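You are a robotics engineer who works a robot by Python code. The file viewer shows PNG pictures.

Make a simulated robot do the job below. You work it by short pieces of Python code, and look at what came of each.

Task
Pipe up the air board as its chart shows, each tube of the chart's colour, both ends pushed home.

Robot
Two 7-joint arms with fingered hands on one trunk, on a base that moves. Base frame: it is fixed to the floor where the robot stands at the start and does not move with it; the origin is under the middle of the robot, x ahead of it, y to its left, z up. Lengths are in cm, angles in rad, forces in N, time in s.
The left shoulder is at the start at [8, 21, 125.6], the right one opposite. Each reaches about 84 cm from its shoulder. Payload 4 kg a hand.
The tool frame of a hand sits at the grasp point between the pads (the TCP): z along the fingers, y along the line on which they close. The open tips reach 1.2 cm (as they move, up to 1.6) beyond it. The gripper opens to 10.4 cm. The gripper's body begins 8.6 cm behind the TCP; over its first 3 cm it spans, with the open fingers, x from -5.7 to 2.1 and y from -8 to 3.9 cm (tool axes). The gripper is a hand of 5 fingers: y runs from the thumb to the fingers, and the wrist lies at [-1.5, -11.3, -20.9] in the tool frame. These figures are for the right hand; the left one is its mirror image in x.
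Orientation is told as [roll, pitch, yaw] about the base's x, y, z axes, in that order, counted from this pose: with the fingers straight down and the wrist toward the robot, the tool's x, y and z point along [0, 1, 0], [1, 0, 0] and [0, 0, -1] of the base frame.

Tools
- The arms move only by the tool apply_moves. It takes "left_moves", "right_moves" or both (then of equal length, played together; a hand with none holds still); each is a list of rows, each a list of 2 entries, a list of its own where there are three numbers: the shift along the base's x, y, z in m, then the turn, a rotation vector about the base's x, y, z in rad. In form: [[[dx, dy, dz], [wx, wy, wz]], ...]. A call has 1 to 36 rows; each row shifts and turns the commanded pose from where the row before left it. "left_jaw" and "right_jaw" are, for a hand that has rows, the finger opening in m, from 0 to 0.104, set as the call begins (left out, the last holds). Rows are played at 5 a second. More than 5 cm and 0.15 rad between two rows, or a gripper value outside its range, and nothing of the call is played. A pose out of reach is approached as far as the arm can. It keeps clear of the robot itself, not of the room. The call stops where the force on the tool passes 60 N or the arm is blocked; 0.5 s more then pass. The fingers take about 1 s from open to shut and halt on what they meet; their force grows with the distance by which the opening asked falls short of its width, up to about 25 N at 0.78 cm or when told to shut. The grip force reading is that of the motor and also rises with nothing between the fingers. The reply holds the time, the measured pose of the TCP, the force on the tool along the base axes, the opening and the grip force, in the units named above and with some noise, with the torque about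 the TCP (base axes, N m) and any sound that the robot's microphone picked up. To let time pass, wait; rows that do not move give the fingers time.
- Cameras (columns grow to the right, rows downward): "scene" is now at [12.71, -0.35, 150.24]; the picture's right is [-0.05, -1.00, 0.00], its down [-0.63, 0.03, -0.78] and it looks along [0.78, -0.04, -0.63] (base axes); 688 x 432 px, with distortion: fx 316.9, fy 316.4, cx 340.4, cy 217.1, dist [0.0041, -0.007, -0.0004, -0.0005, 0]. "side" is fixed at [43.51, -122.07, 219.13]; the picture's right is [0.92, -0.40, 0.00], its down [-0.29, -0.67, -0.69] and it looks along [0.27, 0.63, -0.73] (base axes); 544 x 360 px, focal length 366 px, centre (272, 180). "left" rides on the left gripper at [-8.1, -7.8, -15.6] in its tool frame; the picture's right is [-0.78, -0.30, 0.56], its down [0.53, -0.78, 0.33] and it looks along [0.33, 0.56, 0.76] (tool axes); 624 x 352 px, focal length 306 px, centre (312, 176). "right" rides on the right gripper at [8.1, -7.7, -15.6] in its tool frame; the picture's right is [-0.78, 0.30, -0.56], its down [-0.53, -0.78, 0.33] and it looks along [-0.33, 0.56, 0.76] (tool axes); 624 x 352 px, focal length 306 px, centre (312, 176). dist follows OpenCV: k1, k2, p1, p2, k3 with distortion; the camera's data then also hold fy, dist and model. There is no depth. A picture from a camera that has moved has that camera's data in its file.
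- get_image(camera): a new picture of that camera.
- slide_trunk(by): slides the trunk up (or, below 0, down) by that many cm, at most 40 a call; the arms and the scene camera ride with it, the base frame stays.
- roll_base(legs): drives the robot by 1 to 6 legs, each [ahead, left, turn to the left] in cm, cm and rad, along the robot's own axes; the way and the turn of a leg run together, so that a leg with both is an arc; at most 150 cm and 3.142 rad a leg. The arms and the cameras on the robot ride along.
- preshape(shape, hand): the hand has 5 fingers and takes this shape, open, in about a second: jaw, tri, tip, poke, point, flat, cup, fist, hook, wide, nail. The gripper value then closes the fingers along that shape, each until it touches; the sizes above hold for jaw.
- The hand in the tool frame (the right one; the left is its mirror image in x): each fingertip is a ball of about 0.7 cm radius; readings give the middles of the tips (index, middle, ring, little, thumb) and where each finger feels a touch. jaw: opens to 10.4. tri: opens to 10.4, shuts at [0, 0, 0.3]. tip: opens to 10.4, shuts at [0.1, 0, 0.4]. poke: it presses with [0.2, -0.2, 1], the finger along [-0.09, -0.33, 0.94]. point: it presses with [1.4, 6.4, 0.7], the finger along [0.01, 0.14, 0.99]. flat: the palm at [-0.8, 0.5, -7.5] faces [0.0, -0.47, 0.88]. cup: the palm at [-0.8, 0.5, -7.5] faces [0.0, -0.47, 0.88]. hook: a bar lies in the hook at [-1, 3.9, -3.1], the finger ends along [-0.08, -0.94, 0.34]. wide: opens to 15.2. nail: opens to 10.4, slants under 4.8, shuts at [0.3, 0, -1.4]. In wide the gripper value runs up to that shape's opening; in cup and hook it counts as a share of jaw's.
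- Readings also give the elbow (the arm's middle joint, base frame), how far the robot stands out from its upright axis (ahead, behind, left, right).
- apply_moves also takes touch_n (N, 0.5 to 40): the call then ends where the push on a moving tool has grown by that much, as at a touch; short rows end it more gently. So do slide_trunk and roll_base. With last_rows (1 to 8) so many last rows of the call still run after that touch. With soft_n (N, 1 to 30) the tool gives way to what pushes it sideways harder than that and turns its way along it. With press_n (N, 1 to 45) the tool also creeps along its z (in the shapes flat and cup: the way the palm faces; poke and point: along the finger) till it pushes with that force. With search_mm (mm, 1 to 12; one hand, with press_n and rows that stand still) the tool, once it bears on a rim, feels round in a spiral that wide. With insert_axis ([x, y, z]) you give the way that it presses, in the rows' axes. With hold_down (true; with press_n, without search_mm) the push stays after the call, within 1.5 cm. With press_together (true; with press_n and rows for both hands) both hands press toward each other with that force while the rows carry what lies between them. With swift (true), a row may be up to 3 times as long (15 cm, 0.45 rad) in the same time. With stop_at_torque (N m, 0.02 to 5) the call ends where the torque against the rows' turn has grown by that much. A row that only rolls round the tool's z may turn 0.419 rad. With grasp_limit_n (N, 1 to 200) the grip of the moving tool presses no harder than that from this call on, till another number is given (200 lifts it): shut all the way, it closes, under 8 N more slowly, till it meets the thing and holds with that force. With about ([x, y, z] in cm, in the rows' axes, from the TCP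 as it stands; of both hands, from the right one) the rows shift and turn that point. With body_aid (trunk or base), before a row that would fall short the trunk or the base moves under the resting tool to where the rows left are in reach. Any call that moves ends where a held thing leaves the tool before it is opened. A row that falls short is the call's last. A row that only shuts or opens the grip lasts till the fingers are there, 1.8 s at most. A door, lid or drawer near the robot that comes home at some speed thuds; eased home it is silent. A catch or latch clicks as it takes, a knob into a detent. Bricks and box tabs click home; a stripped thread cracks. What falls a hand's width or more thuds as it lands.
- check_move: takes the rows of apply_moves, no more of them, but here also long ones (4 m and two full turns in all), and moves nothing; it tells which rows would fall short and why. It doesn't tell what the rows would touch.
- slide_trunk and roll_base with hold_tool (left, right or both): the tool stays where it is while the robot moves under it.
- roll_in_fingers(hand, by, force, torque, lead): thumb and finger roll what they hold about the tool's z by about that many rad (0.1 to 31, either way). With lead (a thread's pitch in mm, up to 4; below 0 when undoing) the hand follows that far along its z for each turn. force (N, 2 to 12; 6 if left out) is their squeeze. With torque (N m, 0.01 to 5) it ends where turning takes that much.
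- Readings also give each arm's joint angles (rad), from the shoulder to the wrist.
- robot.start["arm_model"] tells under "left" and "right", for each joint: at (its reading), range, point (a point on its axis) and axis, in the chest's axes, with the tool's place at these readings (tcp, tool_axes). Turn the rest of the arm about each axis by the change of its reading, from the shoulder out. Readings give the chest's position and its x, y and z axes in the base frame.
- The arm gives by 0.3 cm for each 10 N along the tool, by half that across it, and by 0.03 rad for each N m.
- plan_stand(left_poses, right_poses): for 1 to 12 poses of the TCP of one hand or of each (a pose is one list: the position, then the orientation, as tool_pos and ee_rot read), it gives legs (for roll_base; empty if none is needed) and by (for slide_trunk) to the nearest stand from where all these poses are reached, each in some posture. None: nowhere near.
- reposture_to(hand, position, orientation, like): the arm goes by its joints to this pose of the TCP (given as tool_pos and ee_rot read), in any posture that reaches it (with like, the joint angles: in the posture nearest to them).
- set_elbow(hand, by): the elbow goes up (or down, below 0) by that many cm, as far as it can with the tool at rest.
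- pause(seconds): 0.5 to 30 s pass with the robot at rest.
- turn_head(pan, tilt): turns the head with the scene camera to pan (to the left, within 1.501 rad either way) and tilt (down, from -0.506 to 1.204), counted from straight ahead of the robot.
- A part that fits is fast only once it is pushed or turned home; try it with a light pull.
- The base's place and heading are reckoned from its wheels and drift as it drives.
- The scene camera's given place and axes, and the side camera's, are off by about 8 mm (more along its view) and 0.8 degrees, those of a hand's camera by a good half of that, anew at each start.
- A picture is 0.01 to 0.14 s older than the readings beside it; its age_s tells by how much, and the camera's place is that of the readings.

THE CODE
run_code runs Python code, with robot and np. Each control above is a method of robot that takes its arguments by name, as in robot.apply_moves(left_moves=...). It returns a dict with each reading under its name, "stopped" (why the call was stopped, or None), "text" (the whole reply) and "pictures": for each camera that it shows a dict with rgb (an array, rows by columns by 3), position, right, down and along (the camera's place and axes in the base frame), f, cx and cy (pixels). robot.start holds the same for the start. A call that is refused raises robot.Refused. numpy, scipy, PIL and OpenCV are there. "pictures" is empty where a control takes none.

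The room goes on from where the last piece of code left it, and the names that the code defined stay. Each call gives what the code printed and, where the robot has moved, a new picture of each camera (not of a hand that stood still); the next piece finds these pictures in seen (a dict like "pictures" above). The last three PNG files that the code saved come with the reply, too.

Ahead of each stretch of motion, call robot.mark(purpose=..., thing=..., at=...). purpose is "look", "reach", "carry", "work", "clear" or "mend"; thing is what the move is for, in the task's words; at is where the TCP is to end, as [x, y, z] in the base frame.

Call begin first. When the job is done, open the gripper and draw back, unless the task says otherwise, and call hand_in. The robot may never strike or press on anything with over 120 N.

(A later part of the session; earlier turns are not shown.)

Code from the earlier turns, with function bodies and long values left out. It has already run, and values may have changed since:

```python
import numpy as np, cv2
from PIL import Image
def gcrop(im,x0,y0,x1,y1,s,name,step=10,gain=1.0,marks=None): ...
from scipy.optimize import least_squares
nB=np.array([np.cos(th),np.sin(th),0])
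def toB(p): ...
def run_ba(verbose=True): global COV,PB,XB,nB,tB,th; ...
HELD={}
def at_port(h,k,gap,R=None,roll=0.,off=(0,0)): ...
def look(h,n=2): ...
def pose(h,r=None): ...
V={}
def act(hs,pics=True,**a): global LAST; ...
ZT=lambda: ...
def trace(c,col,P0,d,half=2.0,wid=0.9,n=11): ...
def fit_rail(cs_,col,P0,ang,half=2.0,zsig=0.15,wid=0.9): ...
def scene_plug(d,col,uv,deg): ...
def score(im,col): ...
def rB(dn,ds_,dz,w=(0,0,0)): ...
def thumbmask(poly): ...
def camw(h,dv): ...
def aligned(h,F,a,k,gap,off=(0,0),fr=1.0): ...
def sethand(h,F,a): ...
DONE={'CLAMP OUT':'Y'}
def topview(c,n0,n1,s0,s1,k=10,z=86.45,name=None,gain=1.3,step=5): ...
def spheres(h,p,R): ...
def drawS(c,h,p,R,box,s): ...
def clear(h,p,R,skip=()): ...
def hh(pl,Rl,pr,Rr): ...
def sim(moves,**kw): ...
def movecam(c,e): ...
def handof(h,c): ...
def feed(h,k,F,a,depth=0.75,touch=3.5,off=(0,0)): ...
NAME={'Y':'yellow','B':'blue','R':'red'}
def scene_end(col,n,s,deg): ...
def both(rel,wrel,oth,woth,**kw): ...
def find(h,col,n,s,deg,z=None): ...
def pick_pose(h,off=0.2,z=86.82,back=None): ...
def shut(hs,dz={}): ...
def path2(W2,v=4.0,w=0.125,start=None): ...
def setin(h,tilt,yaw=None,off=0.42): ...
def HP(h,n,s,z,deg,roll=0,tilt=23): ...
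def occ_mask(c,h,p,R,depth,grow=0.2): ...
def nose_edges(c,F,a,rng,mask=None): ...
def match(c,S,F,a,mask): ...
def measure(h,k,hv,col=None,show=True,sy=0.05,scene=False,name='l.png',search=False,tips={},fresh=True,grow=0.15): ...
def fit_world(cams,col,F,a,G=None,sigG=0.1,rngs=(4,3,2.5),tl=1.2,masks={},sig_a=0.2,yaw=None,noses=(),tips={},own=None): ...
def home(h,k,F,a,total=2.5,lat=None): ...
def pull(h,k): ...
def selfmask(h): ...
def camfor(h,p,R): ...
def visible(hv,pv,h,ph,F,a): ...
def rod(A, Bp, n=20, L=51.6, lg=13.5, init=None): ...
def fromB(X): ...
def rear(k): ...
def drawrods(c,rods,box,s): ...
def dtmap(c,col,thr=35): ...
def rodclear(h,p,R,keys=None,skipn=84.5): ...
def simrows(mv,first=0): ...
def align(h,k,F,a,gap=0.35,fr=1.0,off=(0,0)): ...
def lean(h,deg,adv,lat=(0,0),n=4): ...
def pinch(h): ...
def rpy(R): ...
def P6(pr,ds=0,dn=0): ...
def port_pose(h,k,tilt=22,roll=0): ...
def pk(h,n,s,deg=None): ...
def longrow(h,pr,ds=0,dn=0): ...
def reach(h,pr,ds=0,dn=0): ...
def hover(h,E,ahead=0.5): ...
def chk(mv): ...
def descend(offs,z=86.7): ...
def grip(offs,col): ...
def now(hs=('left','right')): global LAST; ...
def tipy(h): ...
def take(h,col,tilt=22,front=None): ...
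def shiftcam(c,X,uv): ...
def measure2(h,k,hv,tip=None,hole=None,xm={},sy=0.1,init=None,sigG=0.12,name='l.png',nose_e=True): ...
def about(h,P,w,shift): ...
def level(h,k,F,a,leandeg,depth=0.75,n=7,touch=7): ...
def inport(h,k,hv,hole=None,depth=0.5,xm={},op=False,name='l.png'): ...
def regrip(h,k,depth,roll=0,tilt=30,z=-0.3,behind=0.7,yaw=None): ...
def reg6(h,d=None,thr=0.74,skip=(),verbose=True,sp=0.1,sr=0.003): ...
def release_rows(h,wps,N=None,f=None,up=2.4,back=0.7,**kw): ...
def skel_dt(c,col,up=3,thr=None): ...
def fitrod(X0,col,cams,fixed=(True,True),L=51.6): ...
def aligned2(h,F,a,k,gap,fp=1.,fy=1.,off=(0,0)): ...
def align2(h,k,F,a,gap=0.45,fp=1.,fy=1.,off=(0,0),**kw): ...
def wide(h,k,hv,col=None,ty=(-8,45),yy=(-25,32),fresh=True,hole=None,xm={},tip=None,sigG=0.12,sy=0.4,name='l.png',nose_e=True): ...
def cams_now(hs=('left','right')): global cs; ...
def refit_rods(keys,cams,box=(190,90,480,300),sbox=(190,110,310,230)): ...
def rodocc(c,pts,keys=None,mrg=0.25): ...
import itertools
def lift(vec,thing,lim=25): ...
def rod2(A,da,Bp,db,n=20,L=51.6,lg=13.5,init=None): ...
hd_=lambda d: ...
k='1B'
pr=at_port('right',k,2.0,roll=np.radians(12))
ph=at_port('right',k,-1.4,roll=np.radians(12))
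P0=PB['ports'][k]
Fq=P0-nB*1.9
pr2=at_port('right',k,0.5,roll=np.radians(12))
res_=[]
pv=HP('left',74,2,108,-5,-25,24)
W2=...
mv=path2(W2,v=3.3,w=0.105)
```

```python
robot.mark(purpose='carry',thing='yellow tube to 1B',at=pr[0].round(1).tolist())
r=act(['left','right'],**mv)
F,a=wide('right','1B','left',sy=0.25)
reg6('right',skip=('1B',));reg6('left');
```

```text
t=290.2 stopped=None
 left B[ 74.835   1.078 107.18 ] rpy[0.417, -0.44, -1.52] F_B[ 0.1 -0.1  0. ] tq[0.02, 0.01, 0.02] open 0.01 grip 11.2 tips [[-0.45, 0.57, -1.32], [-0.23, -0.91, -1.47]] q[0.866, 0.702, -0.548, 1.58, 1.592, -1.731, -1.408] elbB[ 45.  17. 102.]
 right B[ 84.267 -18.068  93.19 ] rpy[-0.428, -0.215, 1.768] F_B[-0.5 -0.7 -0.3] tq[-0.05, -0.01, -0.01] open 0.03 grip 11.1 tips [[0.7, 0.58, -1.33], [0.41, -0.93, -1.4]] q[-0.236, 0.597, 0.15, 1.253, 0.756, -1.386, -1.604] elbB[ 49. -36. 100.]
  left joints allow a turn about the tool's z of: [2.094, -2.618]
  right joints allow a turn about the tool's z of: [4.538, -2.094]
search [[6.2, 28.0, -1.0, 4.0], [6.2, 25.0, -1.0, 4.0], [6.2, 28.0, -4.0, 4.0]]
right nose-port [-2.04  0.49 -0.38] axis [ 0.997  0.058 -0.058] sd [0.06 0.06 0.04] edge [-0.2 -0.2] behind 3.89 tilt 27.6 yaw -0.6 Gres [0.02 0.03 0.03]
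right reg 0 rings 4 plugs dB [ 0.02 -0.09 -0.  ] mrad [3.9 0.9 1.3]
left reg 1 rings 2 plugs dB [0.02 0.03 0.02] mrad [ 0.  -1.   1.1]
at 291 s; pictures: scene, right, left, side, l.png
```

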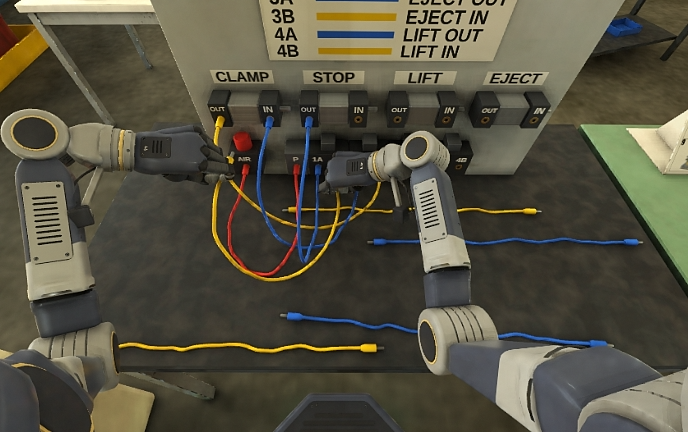

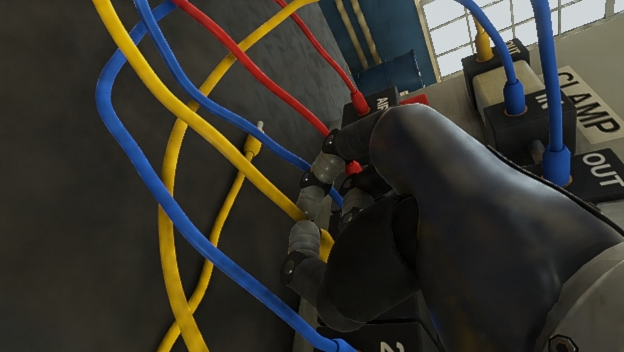

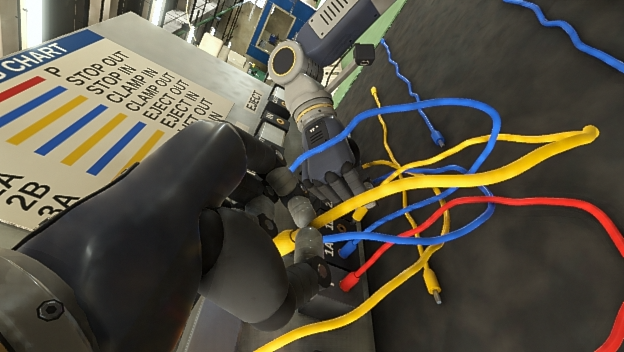

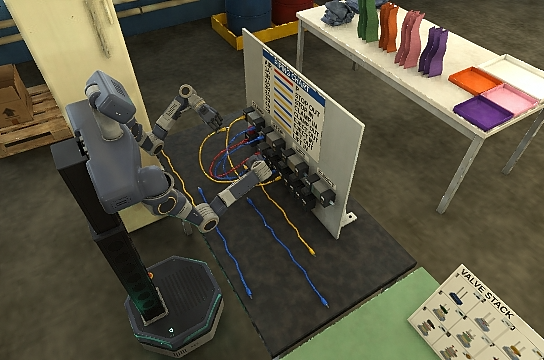

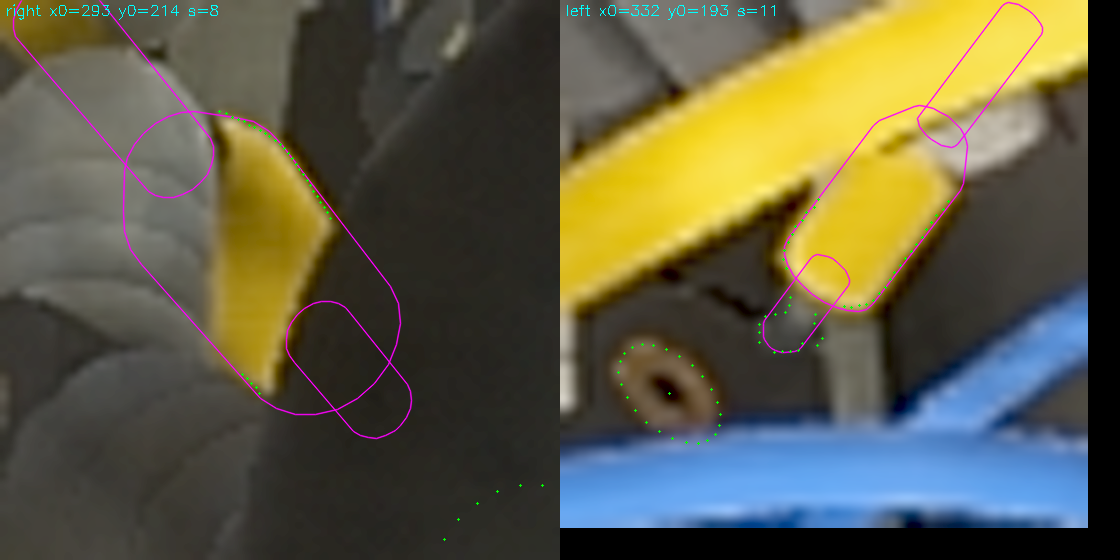

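```python
HOLE=(341.15,227.75)
F,a=measure2('right','1B','left',hole=HOLE,sy=0.25,nose_e=False)
r=align2('right','1B',F,a,gap=0.55,fp=0.6,fy=0.7)
V['right']=look('right',4);V['left']=look('left',8)
F,a=measure2('right','1B','left',hole=HOLE,sy=0.25,nose_e=False)
```

```text
shift px [-0.33 -0.52]
right nose-port [-2.03  0.57 -0.45] axis [ 0.995  0.068 -0.066] sd [0.06 0.06 0.05] edge [-0.2 -0.1] behind 3.91 tilt 28.2 yaw -0.1 Gres [0.   0.01 0.  ]
axis after [ 0.999  0.021 -0.026] clear at home [ 1.3 15.8 17.4  1.7  2.8  5.7]
t=292.6 stopped=None
 right B[ 85.829 -18.307  93.29 ] rpy[-0.471, -0.212, 1.725] F_B[-0.1 -1.4 -0.3] tq[-0.02, 0.0, 0.01] open 0.03 grip 11.9 tips [[0.7, 0.58, -1.33], [0.41, -0.93, -1.4]] q[-0.237, 0.599, 0.152, 1.243, 0.737, -1.318, -1.609] elbB[ 49. -36. 100.]
  right joints allow a turn about the tool's z of: [4.363, -2.094]
shift px [-0.38 -0.46]
right nose-port [-0.46  0.09 -0.12] axis [ 1.     0.022 -0.021] sd [0.06 0.07 0.06] edge [-0.3 -0.2] behind 3.89 tilt 28.1 yaw 0.0 Gres [-0.    0.01 -0.01]
at 293 s; pictures: scene, right, side, l.png
```

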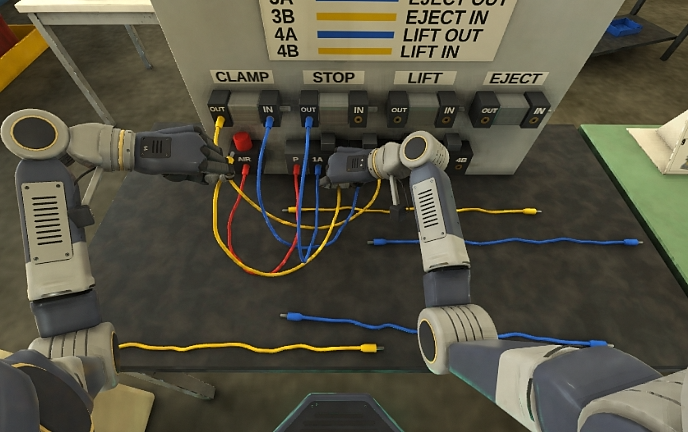

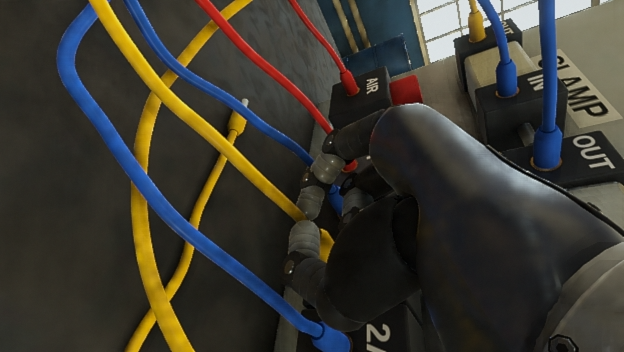

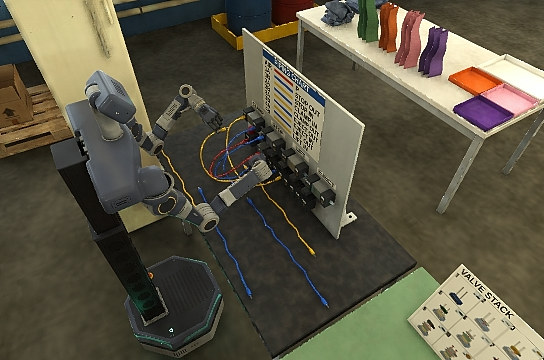

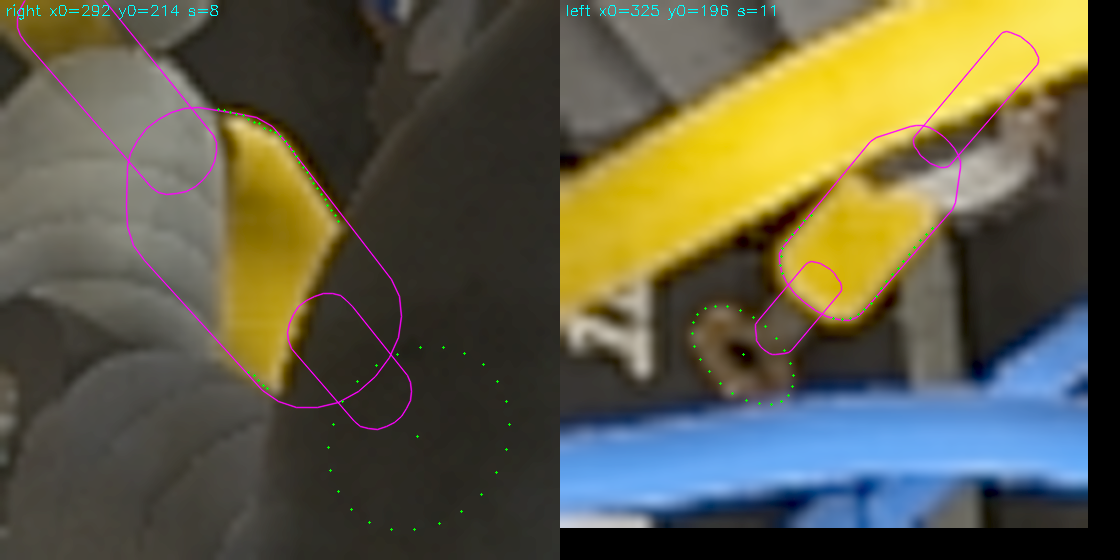

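```python
robot.mark(purpose='work',thing='yellow tube into 1B',at=(pose('right')[0]+nB*1.9).round(1).tolist())
r=act(['right'],right_moves=[rB(0.15,-0.07,0.13),rB(0.12,0,0)])
V['right']=look('right',4);V['left']=look('left',8)
F,a=measure2('right','1B','left',hole=HOLE,sy=0.25,nose_e=False)
```

```text
t=293.3 stopped=None
 right B[ 85.914 -18.42   93.53 ] rpy[-0.469, -0.212, 1.725] F_B[-0.5  0.7 -0.4] tq[0.01, -0.04, 0.01] open 0.03 grip 11.1 tips [[0.7, 0.58, -1.33], [0.41, -0.93, -1.4]] q[-0.236, 0.607, 0.152, 1.236, 0.735, -1.319, -1.609] elbB[ 50. -36. 100.]
  right joints allow a turn about the tool's z of: [4.363, -2.094]
shift px [-0.33 -0.43]
right nose-port [-0.28  0.06 -0.  ] axis [ 0.999  0.027 -0.026] sd [0.06 0.07 0.06] edge [-0.3 -0.2] behind 3.92 tilt 28.4 yaw 0.3 Gres [-0.    0.01 -0.  ]
at 293 s; pictures: scene, side, l.png
```

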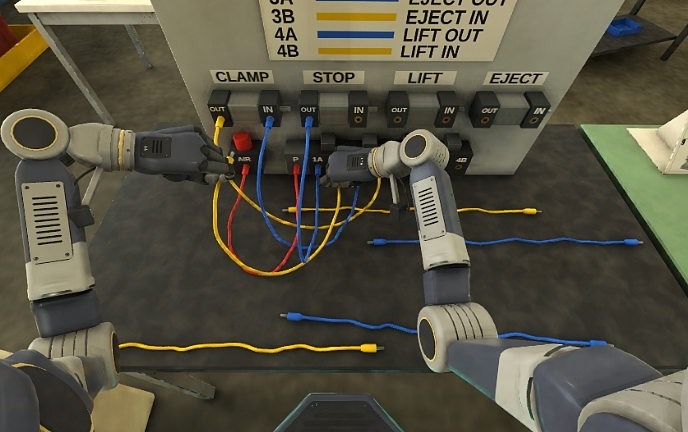

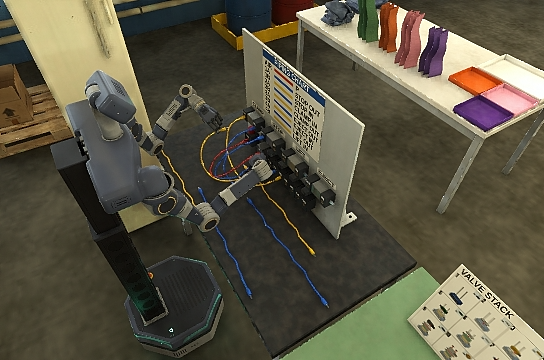

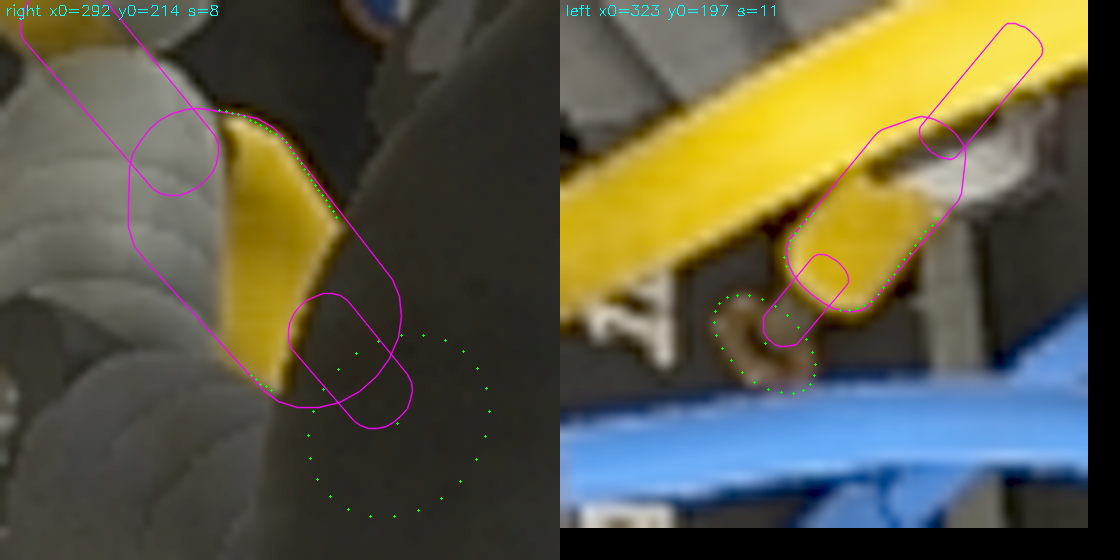

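```python
r=act(['right'],right_moves=[rB(0.18,-0.05,0.04)]+[rB(0.28,0,0)]*3,touch_n=3.5)
V['right']=look('right',4);V['left']=look('left',8)
F,a=measure2('right','1B','left',hole=HOLE,sy=0.25,nose_e=False)
```

```text
t=294.9 stopped=stopped in row 4 (right hand): the force on the tool changed by as much as was asked; the commanded pose now lies on the row's line, as far along as the tool got
 right B[ 86.757 -18.387  93.66 ] rpy[-0.469, -0.212, 1.727] F_B[-2.7  0.1 -0.2] tq[0.01, -0.04, 0.0] open 0.03 grip 19.1 tips [[0.42, 0.56, -1.33], [0.26, -0.93, -1.48]] q[-0.229, 0.634, 0.15, 1.197, 0.737, -1.314, -1.62] elbB[ 50. -36. 101.]
  right joints allow a turn about the tool's z of: [4.363, -2.094]
  stopped in row 4 (right hand): the force on the tool changed by as much as was asked; the commanded pose now lies on the row's line, as far along as the tool got
shift px [-0.43 -0.58]
right nose-port [0.38 0.26 0.2 ] axis [ 0.994  0.112 -0.017] sd [0.09 0.08 0.07] edge [-0.3 -0.2] behind 3.75 tilt 28.9 yaw 5.0 Gres [0.06 0.3  0.05]
at 295 s; pictures: scene, right, side, l.png
```

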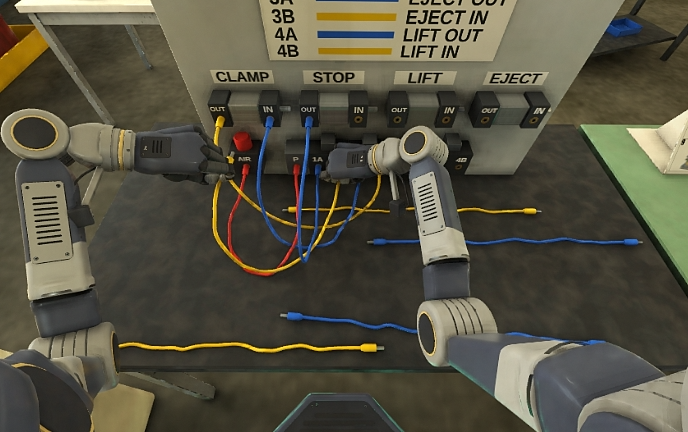

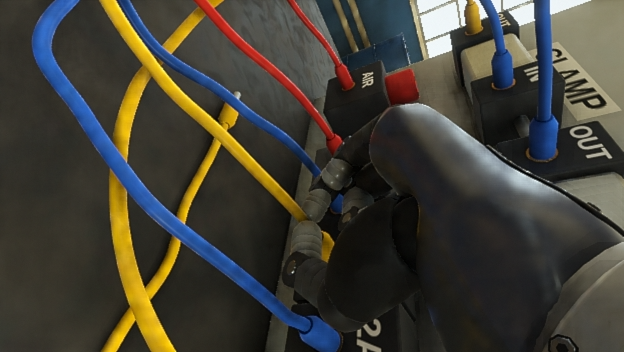

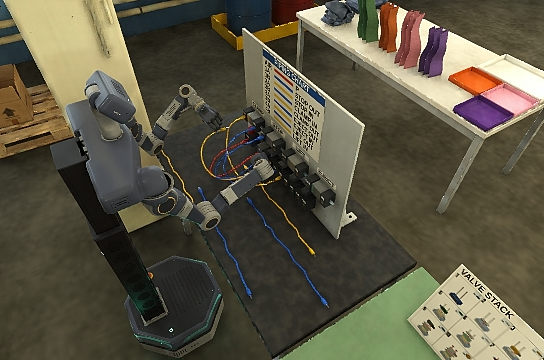

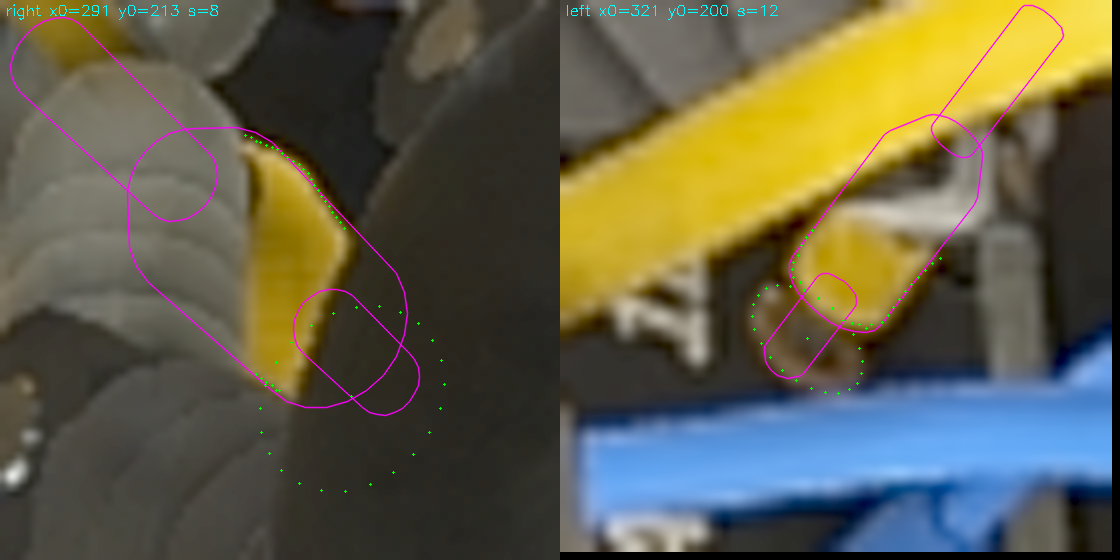

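```python
F,a,M=inport('right','1B','left',hole=HOLE,depth=0.45)
print(toB(F+a*1.4-PB['ports']['1B']))
```

```text
shift px [-0.43 -0.59]
right depth 0.32 axis [ 0.981  0.163 -0.1  ] rear [-3.73 -0.34  0.45] tips mid [-4.85 -0.16  0.58] edge [-0.4 -0.1]
[0.316 0.337 0.036]
at 295 s; pictures: l.png
```

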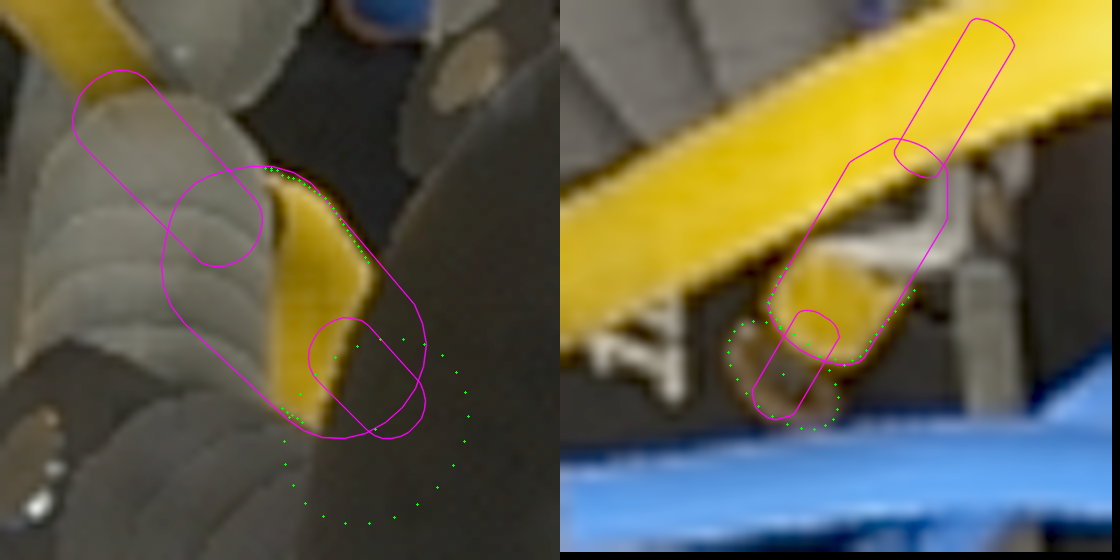

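```python
ok=home('right','1B',PB['ports']['1B']+nB*(0.37-1.4),nB,lat=(0.05,-0.22));print(ok)
if ok: r=pull('right','1B')
HELD['right']['a']=pose('right')[1].T@nB
F,a,M=inport('right','1B','left',hole=HOLE,depth=1.35 if ok else 0.8)
```

```text
t=297.5 stopped=None
 right B[ 88.257 -18.132  93.03 ] rpy[-0.459, -0.21, 1.735] F_B[-23.6   0.9  -1.7] tq[0.01, -0.21, -0.09] open 0.19 grip 24.7 tips [[0.36, 0.54, -1.37], [0.27, -0.78, -1.64]] q[-0.215, 0.702, 0.147, 1.072, 0.744, -1.29, -1.662] elbB[ 52. -36. 102.]
  left_mean force: [0.02, -0.02, -0.01]
  right_mean force: [-22.0, -2.59, -1.71]
  right_touch: [None, None, None, None, [-0.15, -0.68, -1.08]]
  right joints allow a turn about the tool's z of: [4.189, -1.745]
  heard: snap
True
t=298.6 stopped=None
 right B[ 87.461 -18.334  93.28 ] rpy[-0.469, -0.213, 1.724] F_B[ 6.   2.  -1.3] tq[0.03, 0.03, 0.04] open 0.00 grip 24.9 tips [[0.42, 0.71, -1.32], [0.28, -0.78, -1.49]] q[-0.223, 0.644, 0.147, 1.169, 0.74, -1.299, -1.632] elbB[ 51. -36. 101.]
  left_mean force: [-0.23, 0.13, -0.51]
  right_mean force: [3.82, 2.23, -1.18]
  right joints allow a turn about the tool's z of: [4.363, -2.094]
shift px [-0.54  0.08]
right depth 1.35 axis [ 0.997 -0.02   0.072] rear [-2.76  0.01 -0.16] tips mid [-4.26 -0.07  0.2 ] edge [-0.2 -0.2]
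at 299 s; pictures: scene, right, side, l.png
```

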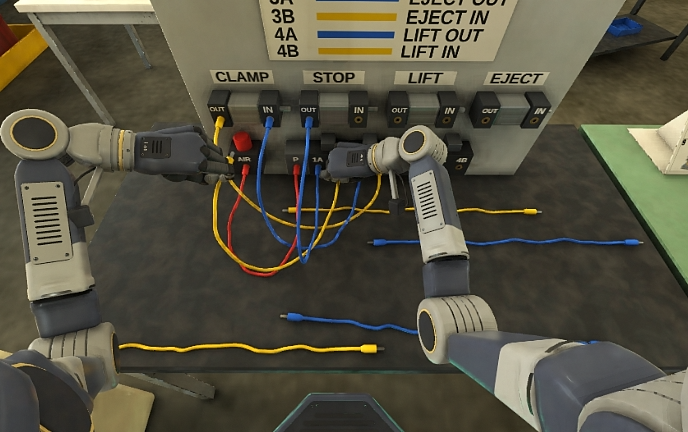

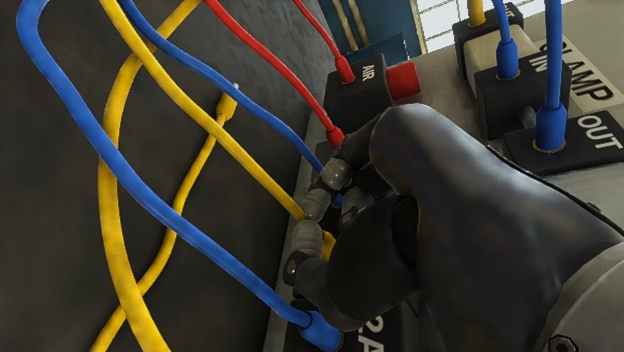

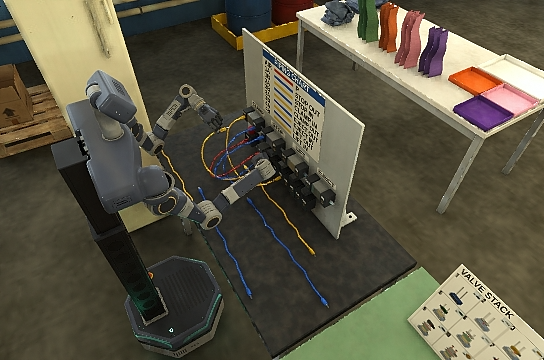

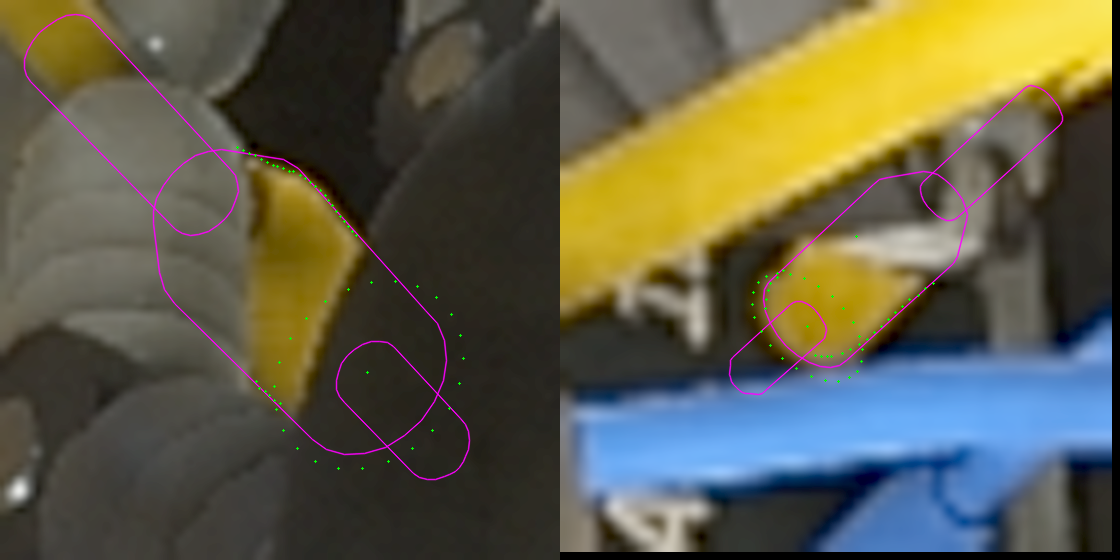

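```python
DONE['1B']='Y'
V['left']=look('left',3);im=take('left','Y');Image.fromarray(np.hstack([im,gcrop(V['left']['rgb'],250,170,370,290,4,None,gain=1.5)])).save('l.png')
setin('left',20,yaw=3,off=0.37);HELD['left']['x'][4]=4.05
k='STOP IN';pl=at_port('left',k,2.1,roll=0);ph=at_port('left',k,-1.4,roll=0);print(clear('left',*ph).round(1),rodclear('left',*ph))
for q in [(83.5,-41,107,0,18),(83.5,-41,108,0,22),(83,-42,106,0,15),(83,-41,106,-8,18)]:
    pv=HP('right',*q,22);print(q,visible('right',pv,'left',pl,PB['ports'][k]-nB*1.4,nB),clear('right',*pv).round(1).min(),'%.1f'%hh(*pl,*pv))
pv=HP('right',83,-41.5,107,-4,18,22)
mv=both('right',[HP('right',83.5,-27,100.5,0,14,24),pv],'left',[HP('left',69,-5,110.5,0,-14,26),HP('left',70,-16,111.5,0,-4,26),HP('left',78,-21.5,109.5,0,0,23),pl],v=3.0,w=0.08)
simrows(mv,first=3)
```

```text
left in hand: tilt,yaw [18.3 10.2] y,off,front,edge [-0.09  0.34  4.2  -0.23]
[ 9.5 22.4 22.5  8.3  1.1  5.3 21.  22.2 13.1 13.1 12.5 26.1 17.3 14.8  6.2 13. ] {'Y1': 13.4, '2A': 12.8, 'red': 17.5, '1A': 5.9}
(83.5, -41, 107, 0, 18) ([0, 1, 1, 1, 1, 1], array([354., 123.]), 'dist 34 elev 14 az 32') 3.9 10.5
(83.5, -41, 108, 0, 22) ([1, 1, 1, 1, 1, 1], array([336., 132.]), 'dist 35 elev 14 az 31') 4.2 10.8
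(83, -42, 106, 0, 15) ([0, 1, 1, 1, 1, 1], array([372., 114.]), 'dist 35 elev 13 az 32') 4.2 11.4
(83, -41, 106, -8, 18) ([1, 1, 1, 1, 1, 1], array([354., 100.]), 'dist 34 elev 13 az 36') 4.2 10.4
right board 1.1 table 7.3 plugs 0.5 rods {'Y1': (5.2, 4), '2A': (3.5, 3), 'red': (9.0, 3), '1A': (5.2, 3)} step 3.2 0.019
left board 4.0 table 21.0 plugs 7.9 rods {'Y1': (14.0, 12), '2A': (11.6, 3), 'red': (17.5, 12), '1A': (6.0, 12)} step 3.4 0.077
hands 8.8; 13 rows: every row is in reach
at 299 s; pictures: scene, side, l.png
```

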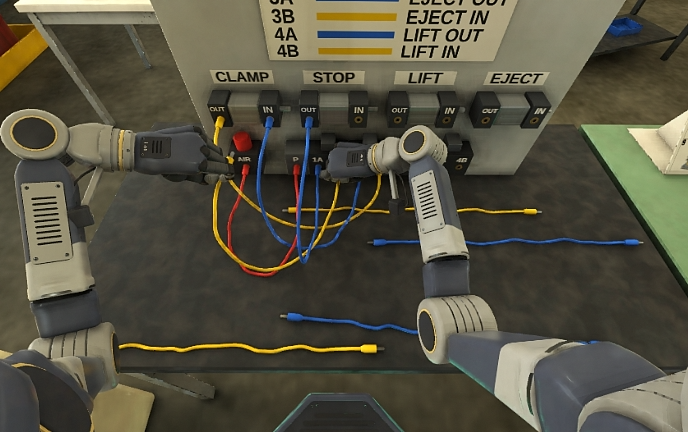

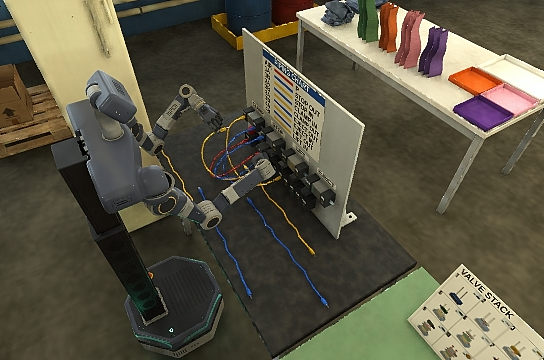

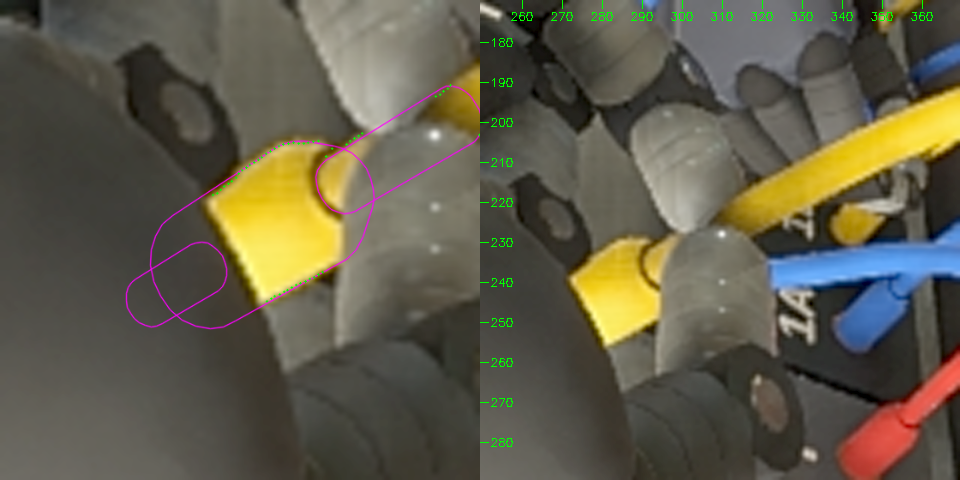

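```python
HELD['left']['x'][4]=4.2;setin('left',20,yaw=11,off=0.37);pl=at_port('left',k,2.1,roll=0)
pv=HP('right',83,-41.5,107,-6,20,22)
mv=both('right',[HP('right',83.5,-28,100.8,0,14,24),pv],'left',[HP('left',69,-5,110.5,0,-14,26),HP('left',70,-16,111.5,4,-4,26),HP('left',78,-21.5,109.5,9,0,23),pl],v=3.0,w=0.08)
simrows(mv,first=3);t=chk(mv)
if 'every row' in t:
    robot.mark(purpose='carry',thing='yellow tube to STOP IN',at=pl[0].round(1).tolist())
    r=act(['left','right'],**mv,right_jaw=0.013)
    F,a=wide('left',k,'right')
    reg6('left',skip=(k,));reg6('right')
```

```text
right board 1.1 table 7.3 plugs 0.5 rods {'Y1': (5.2, 4), '2A': (3.5, 3), 'red': (9.0, 3), '1A': (5.1, 3)} step 3.2 0.028
left board 3.8 table 21.0 plugs 8.3 rods {'Y1': (14.0, 12), '2A': (11.6, 3), 'red': (17.6, 12), '1A': (6.2, 12)} step 3.4 0.077
hands 8.9; 13 rows: every row is in reach
t=302.3 stopped=None
 left B[ 83.837 -22.43  106.78 ] rpy[0.352, -0.002, -1.243] F_B[-0.6 -0.1 -0.1] tq[-0.01, -0.02, -0.03] open 0.01 grip 10.9 tips [[-0.59, 0.6, -1.3], [-0.39, -0.85, -1.56]] q[0.14, 1.073, -0.803, 1.384, 0.911, -1.386, -0.66] elbB[ 60.   7. 111.]
 right B[ 83.778 -41.285 106.05 ] rpy[-0.375, -0.349, 1.604] F_B[-0.3  0.   0.7] tq[-0.02, 0.02, 0.03] open 1.41 grip 0.1 tips [[0.27, 1.4, -1.38], [0.26, -1.39, -1.48]] q[0.229, 0.819, 0.305, 1.323, 0.911, -1.918, -1.553] elbB[ 54. -44. 104.]
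  left joints allow a turn about the tool's z of: [1.745, -3.665]
  right joints allow a turn about the tool's z of: [5.061, -1.92]
search [[6.8, 28.0, 17.0, 4.4], [6.6, 28.0, 14.0, 4.4], [6.5, 31.0, 17.0, 4.4]]
left nose-port [-2.08 -0.47 -0.48] axis [ 0.986 -0.091 -0.137] sd [0.05 0.05 0.03] edge [-0.4 -0.3] behind 4.33 tilt 28.3 yaw 15.8 Gres [-0.   -0.03  0.03]
left reg 5 rings 0 plugs dB [-0.06  0.   -0.06] mrad [ 2.4 -0.1 -0.7]
right reg 4 rings 0 plugs dB [0.04 0.03 0.01] mrad [ 1.3  0.5 -0.9]
at 303 s; pictures: scene, right, left, side, l.png
```

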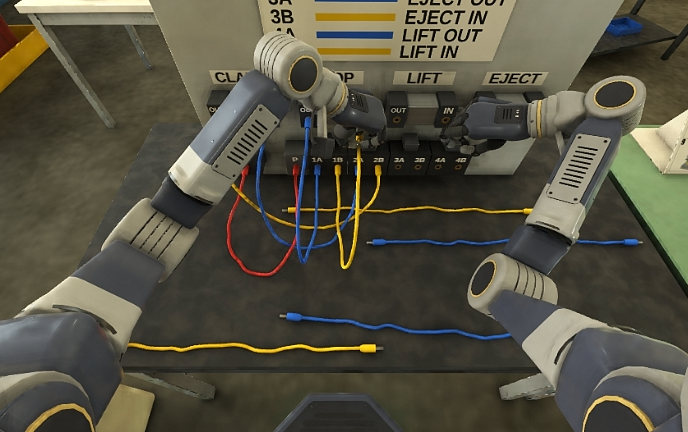

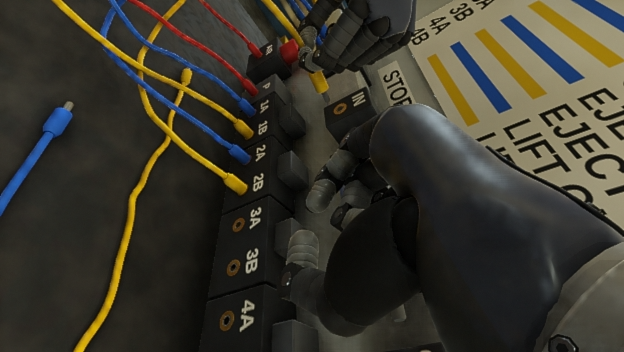

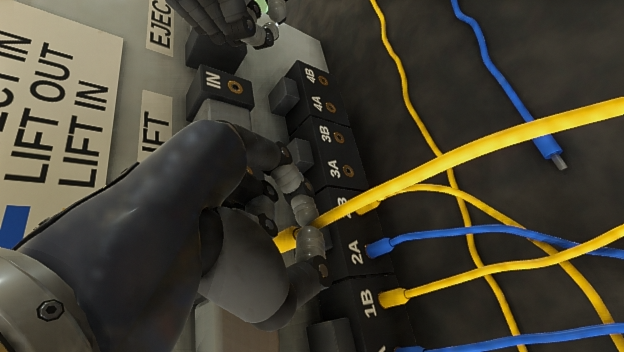

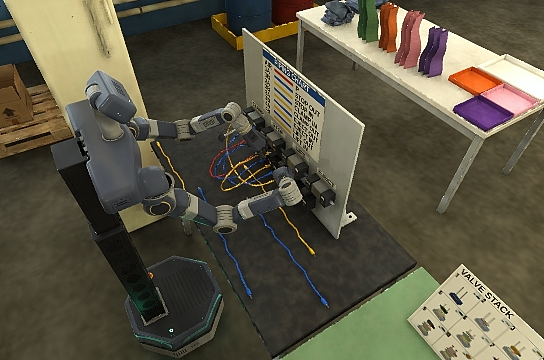

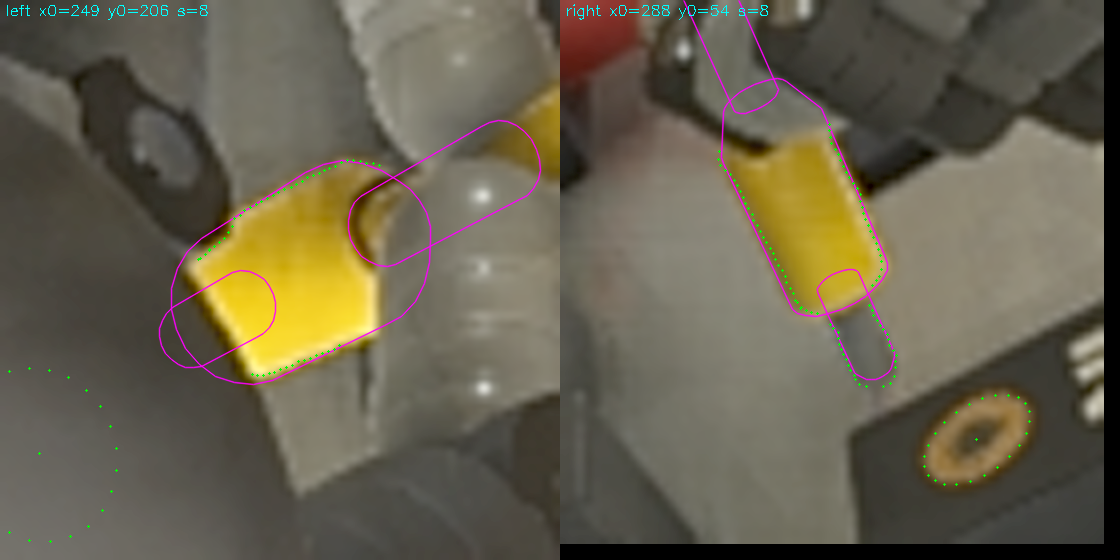

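```python
r=align2('left',k,F,a,gap=0.4,fp=0.75,fy=0.75)
V['left']=look('left',3);V['right']=look('right',6)
F,a=measure2('left',k,'right',sy=0.4,nose_e=False)
```

```text
axis after [ 0.999 -0.023 -0.034] clear at home [ 9.7 22.7 22.8  8.5  1.3  5.5]
t=304.1 stopped=None
 left B[ 85.369 -22.524 106.81 ] rpy[0.447, -0.022, -1.174] F_B[0.3 0.8 0. ] tq[0.02, -0.01, 0.0] open 0.01 grip 10.8 tips [[-0.59, 0.6, -1.3], [-0.39, -0.85, -1.56]] q[0.152, 1.051, -0.85, 1.422, 0.796, -1.299, -0.597] elbB[ 60.   7. 110.]
  left joints allow a turn about the tool's z of: [1.92, -3.491]
left nose-port [-0.56 -0.1  -0.2 ] axis [ 0.999 -0.02  -0.04 ] sd [0.05 0.05 0.05] edge [-0.3 -0.4] behind 4.35 tilt 28.5 yaw 15.6 Gres [ 0.01 -0.03  0.01]
at 304 s; pictures: scene, left, side, l.png
```

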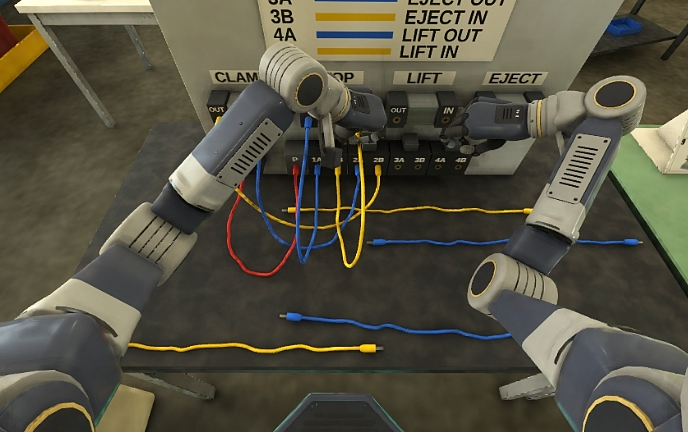

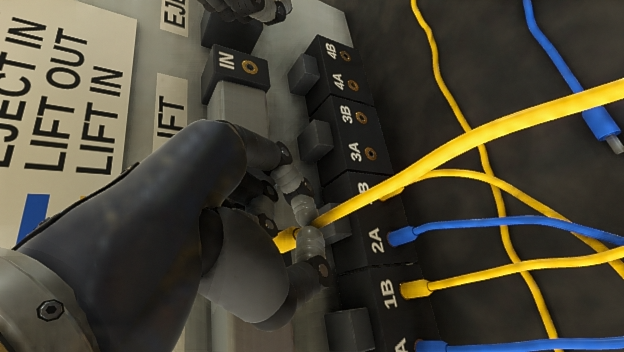

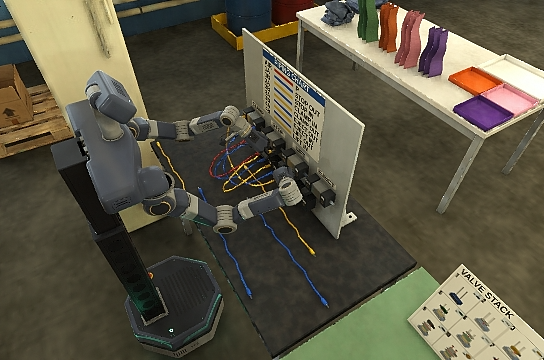

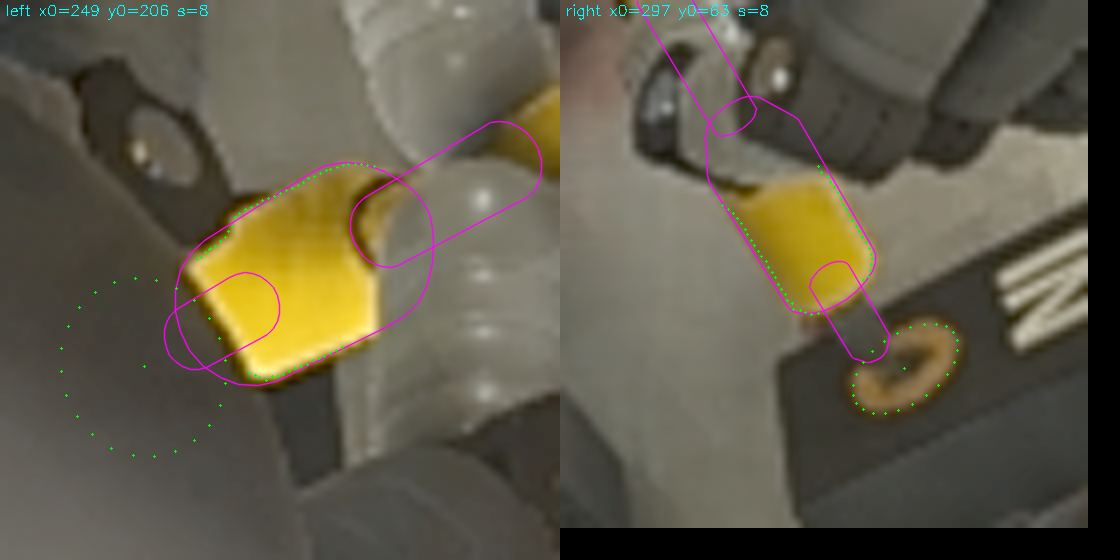

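```python
def meas(h,k,hv,hole=None,sy=0.3,**kw):
    V[h]=look(h,3);V[hv]=look(hv,6);return measure2(h,k,hv,hole=hole,sy=sy,nose_e=False,**kw)
def creep(h,k,hv,F,a,hole=None,gap=0.2,tol=0.09,zoff=0.02,**kw):
    e=toB(F+a*1.4-PB['ports'][k]);adv=max(-gap-e[0],0.1)
    robot.mark(purpose='work',thing='%s tube into %s'%(NAME[HELD[h]['col']],k),at=(pose(h)[0]+nB*(1.4-e[0])).round(1).tolist())
    if max(abs(e[1]),abs(e[2]-zoff))>tol or e[0]<-0.45:
        act([h],**{h+'_moves':[rB(adv*0.5,-e[1],zoff-e[2]),rB(adv*0.5,0,0)]})
        F,a=meas(h,k,hv,hole,**kw);e=toB(F+a*1.4-PB['ports'][k])
    if max(abs(e[1]),abs(e[2]-zoff))<=tol+0.02:
        n=int(np.ceil((0.6-e[0])/0.28))
        act([h],**{h+'_moves':[rB(0.15,-e[1]*0.7,(zoff-e[2])*0.7)]+[rB((0.6-e[0])/n,0,0)]*n},touch_n=3.5)
        F,a=meas(h,k,hv,hole,**kw);print('fed')
    return F,a
F,a=creep('left',k,'right',F,a)
```

```text
t=305.0 stopped=None
 left B[ 85.776 -22.359 106.79 ] rpy[0.447, -0.022, -1.174] F_B[-0.1  0.6 -0.5] tq[0.03, 0.04, -0.03] open 0.01 grip 11.1 tips [[-0.59, 0.6, -1.3], [-0.39, -0.85, -1.56]] q[0.15, 1.061, -0.845, 1.407, 0.805, -1.297, -0.607] elbB[ 60.   7. 110.]
  left joints allow a turn about the tool's z of: [1.92, -3.491]
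left nose-port [-0.13 -0.03  0.02] axis [ 0.999 -0.021 -0.031] sd [0.05 0.05 0.05] edge [-0.3 -0.4] behind 4.33 tilt 27.9 yaw 15.7 Gres [ 0.02 -0.03 -0.03]
t=306.7 stopped=stopped in row 4 (left hand): the force on the tool changed by as much as was asked; the commanded pose now lies on the row's line, as far along as the tool got
 left B[ 86.321 -22.364 106.73 ] rpy[0.448, -0.024, -1.176] F_B[-2.9 -0.4  0. ] tq[-0.06, 0.01, -0.02] open 0.01 grip 21.7 tips [[-0.41, 0.59, -1.32], [-0.29, -0.84, -1.46]] q[0.143, 1.07, -0.84, 1.377, 0.812, -1.286, -0.623] elbB[ 60.   7. 110.]
  left joints allow a turn about the tool's z of: [1.745, -3.316]
  stopped in row 4 (left hand): the force on the tool changed by as much as was asked; the commanded pose now lies on the row's line, as far along as the tool got
left nose-port [0.45 0.13 0.1 ] axis [ 1.    -0.005 -0.023] sd [0.08 0.04 0.06] edge [-0.1 -0.5] behind 4.31 tilt 27.4 yaw 14.7 Gres [-0.02  0.03  0.02]
fed
at 307 s; pictures: scene, left, side, l.png
```

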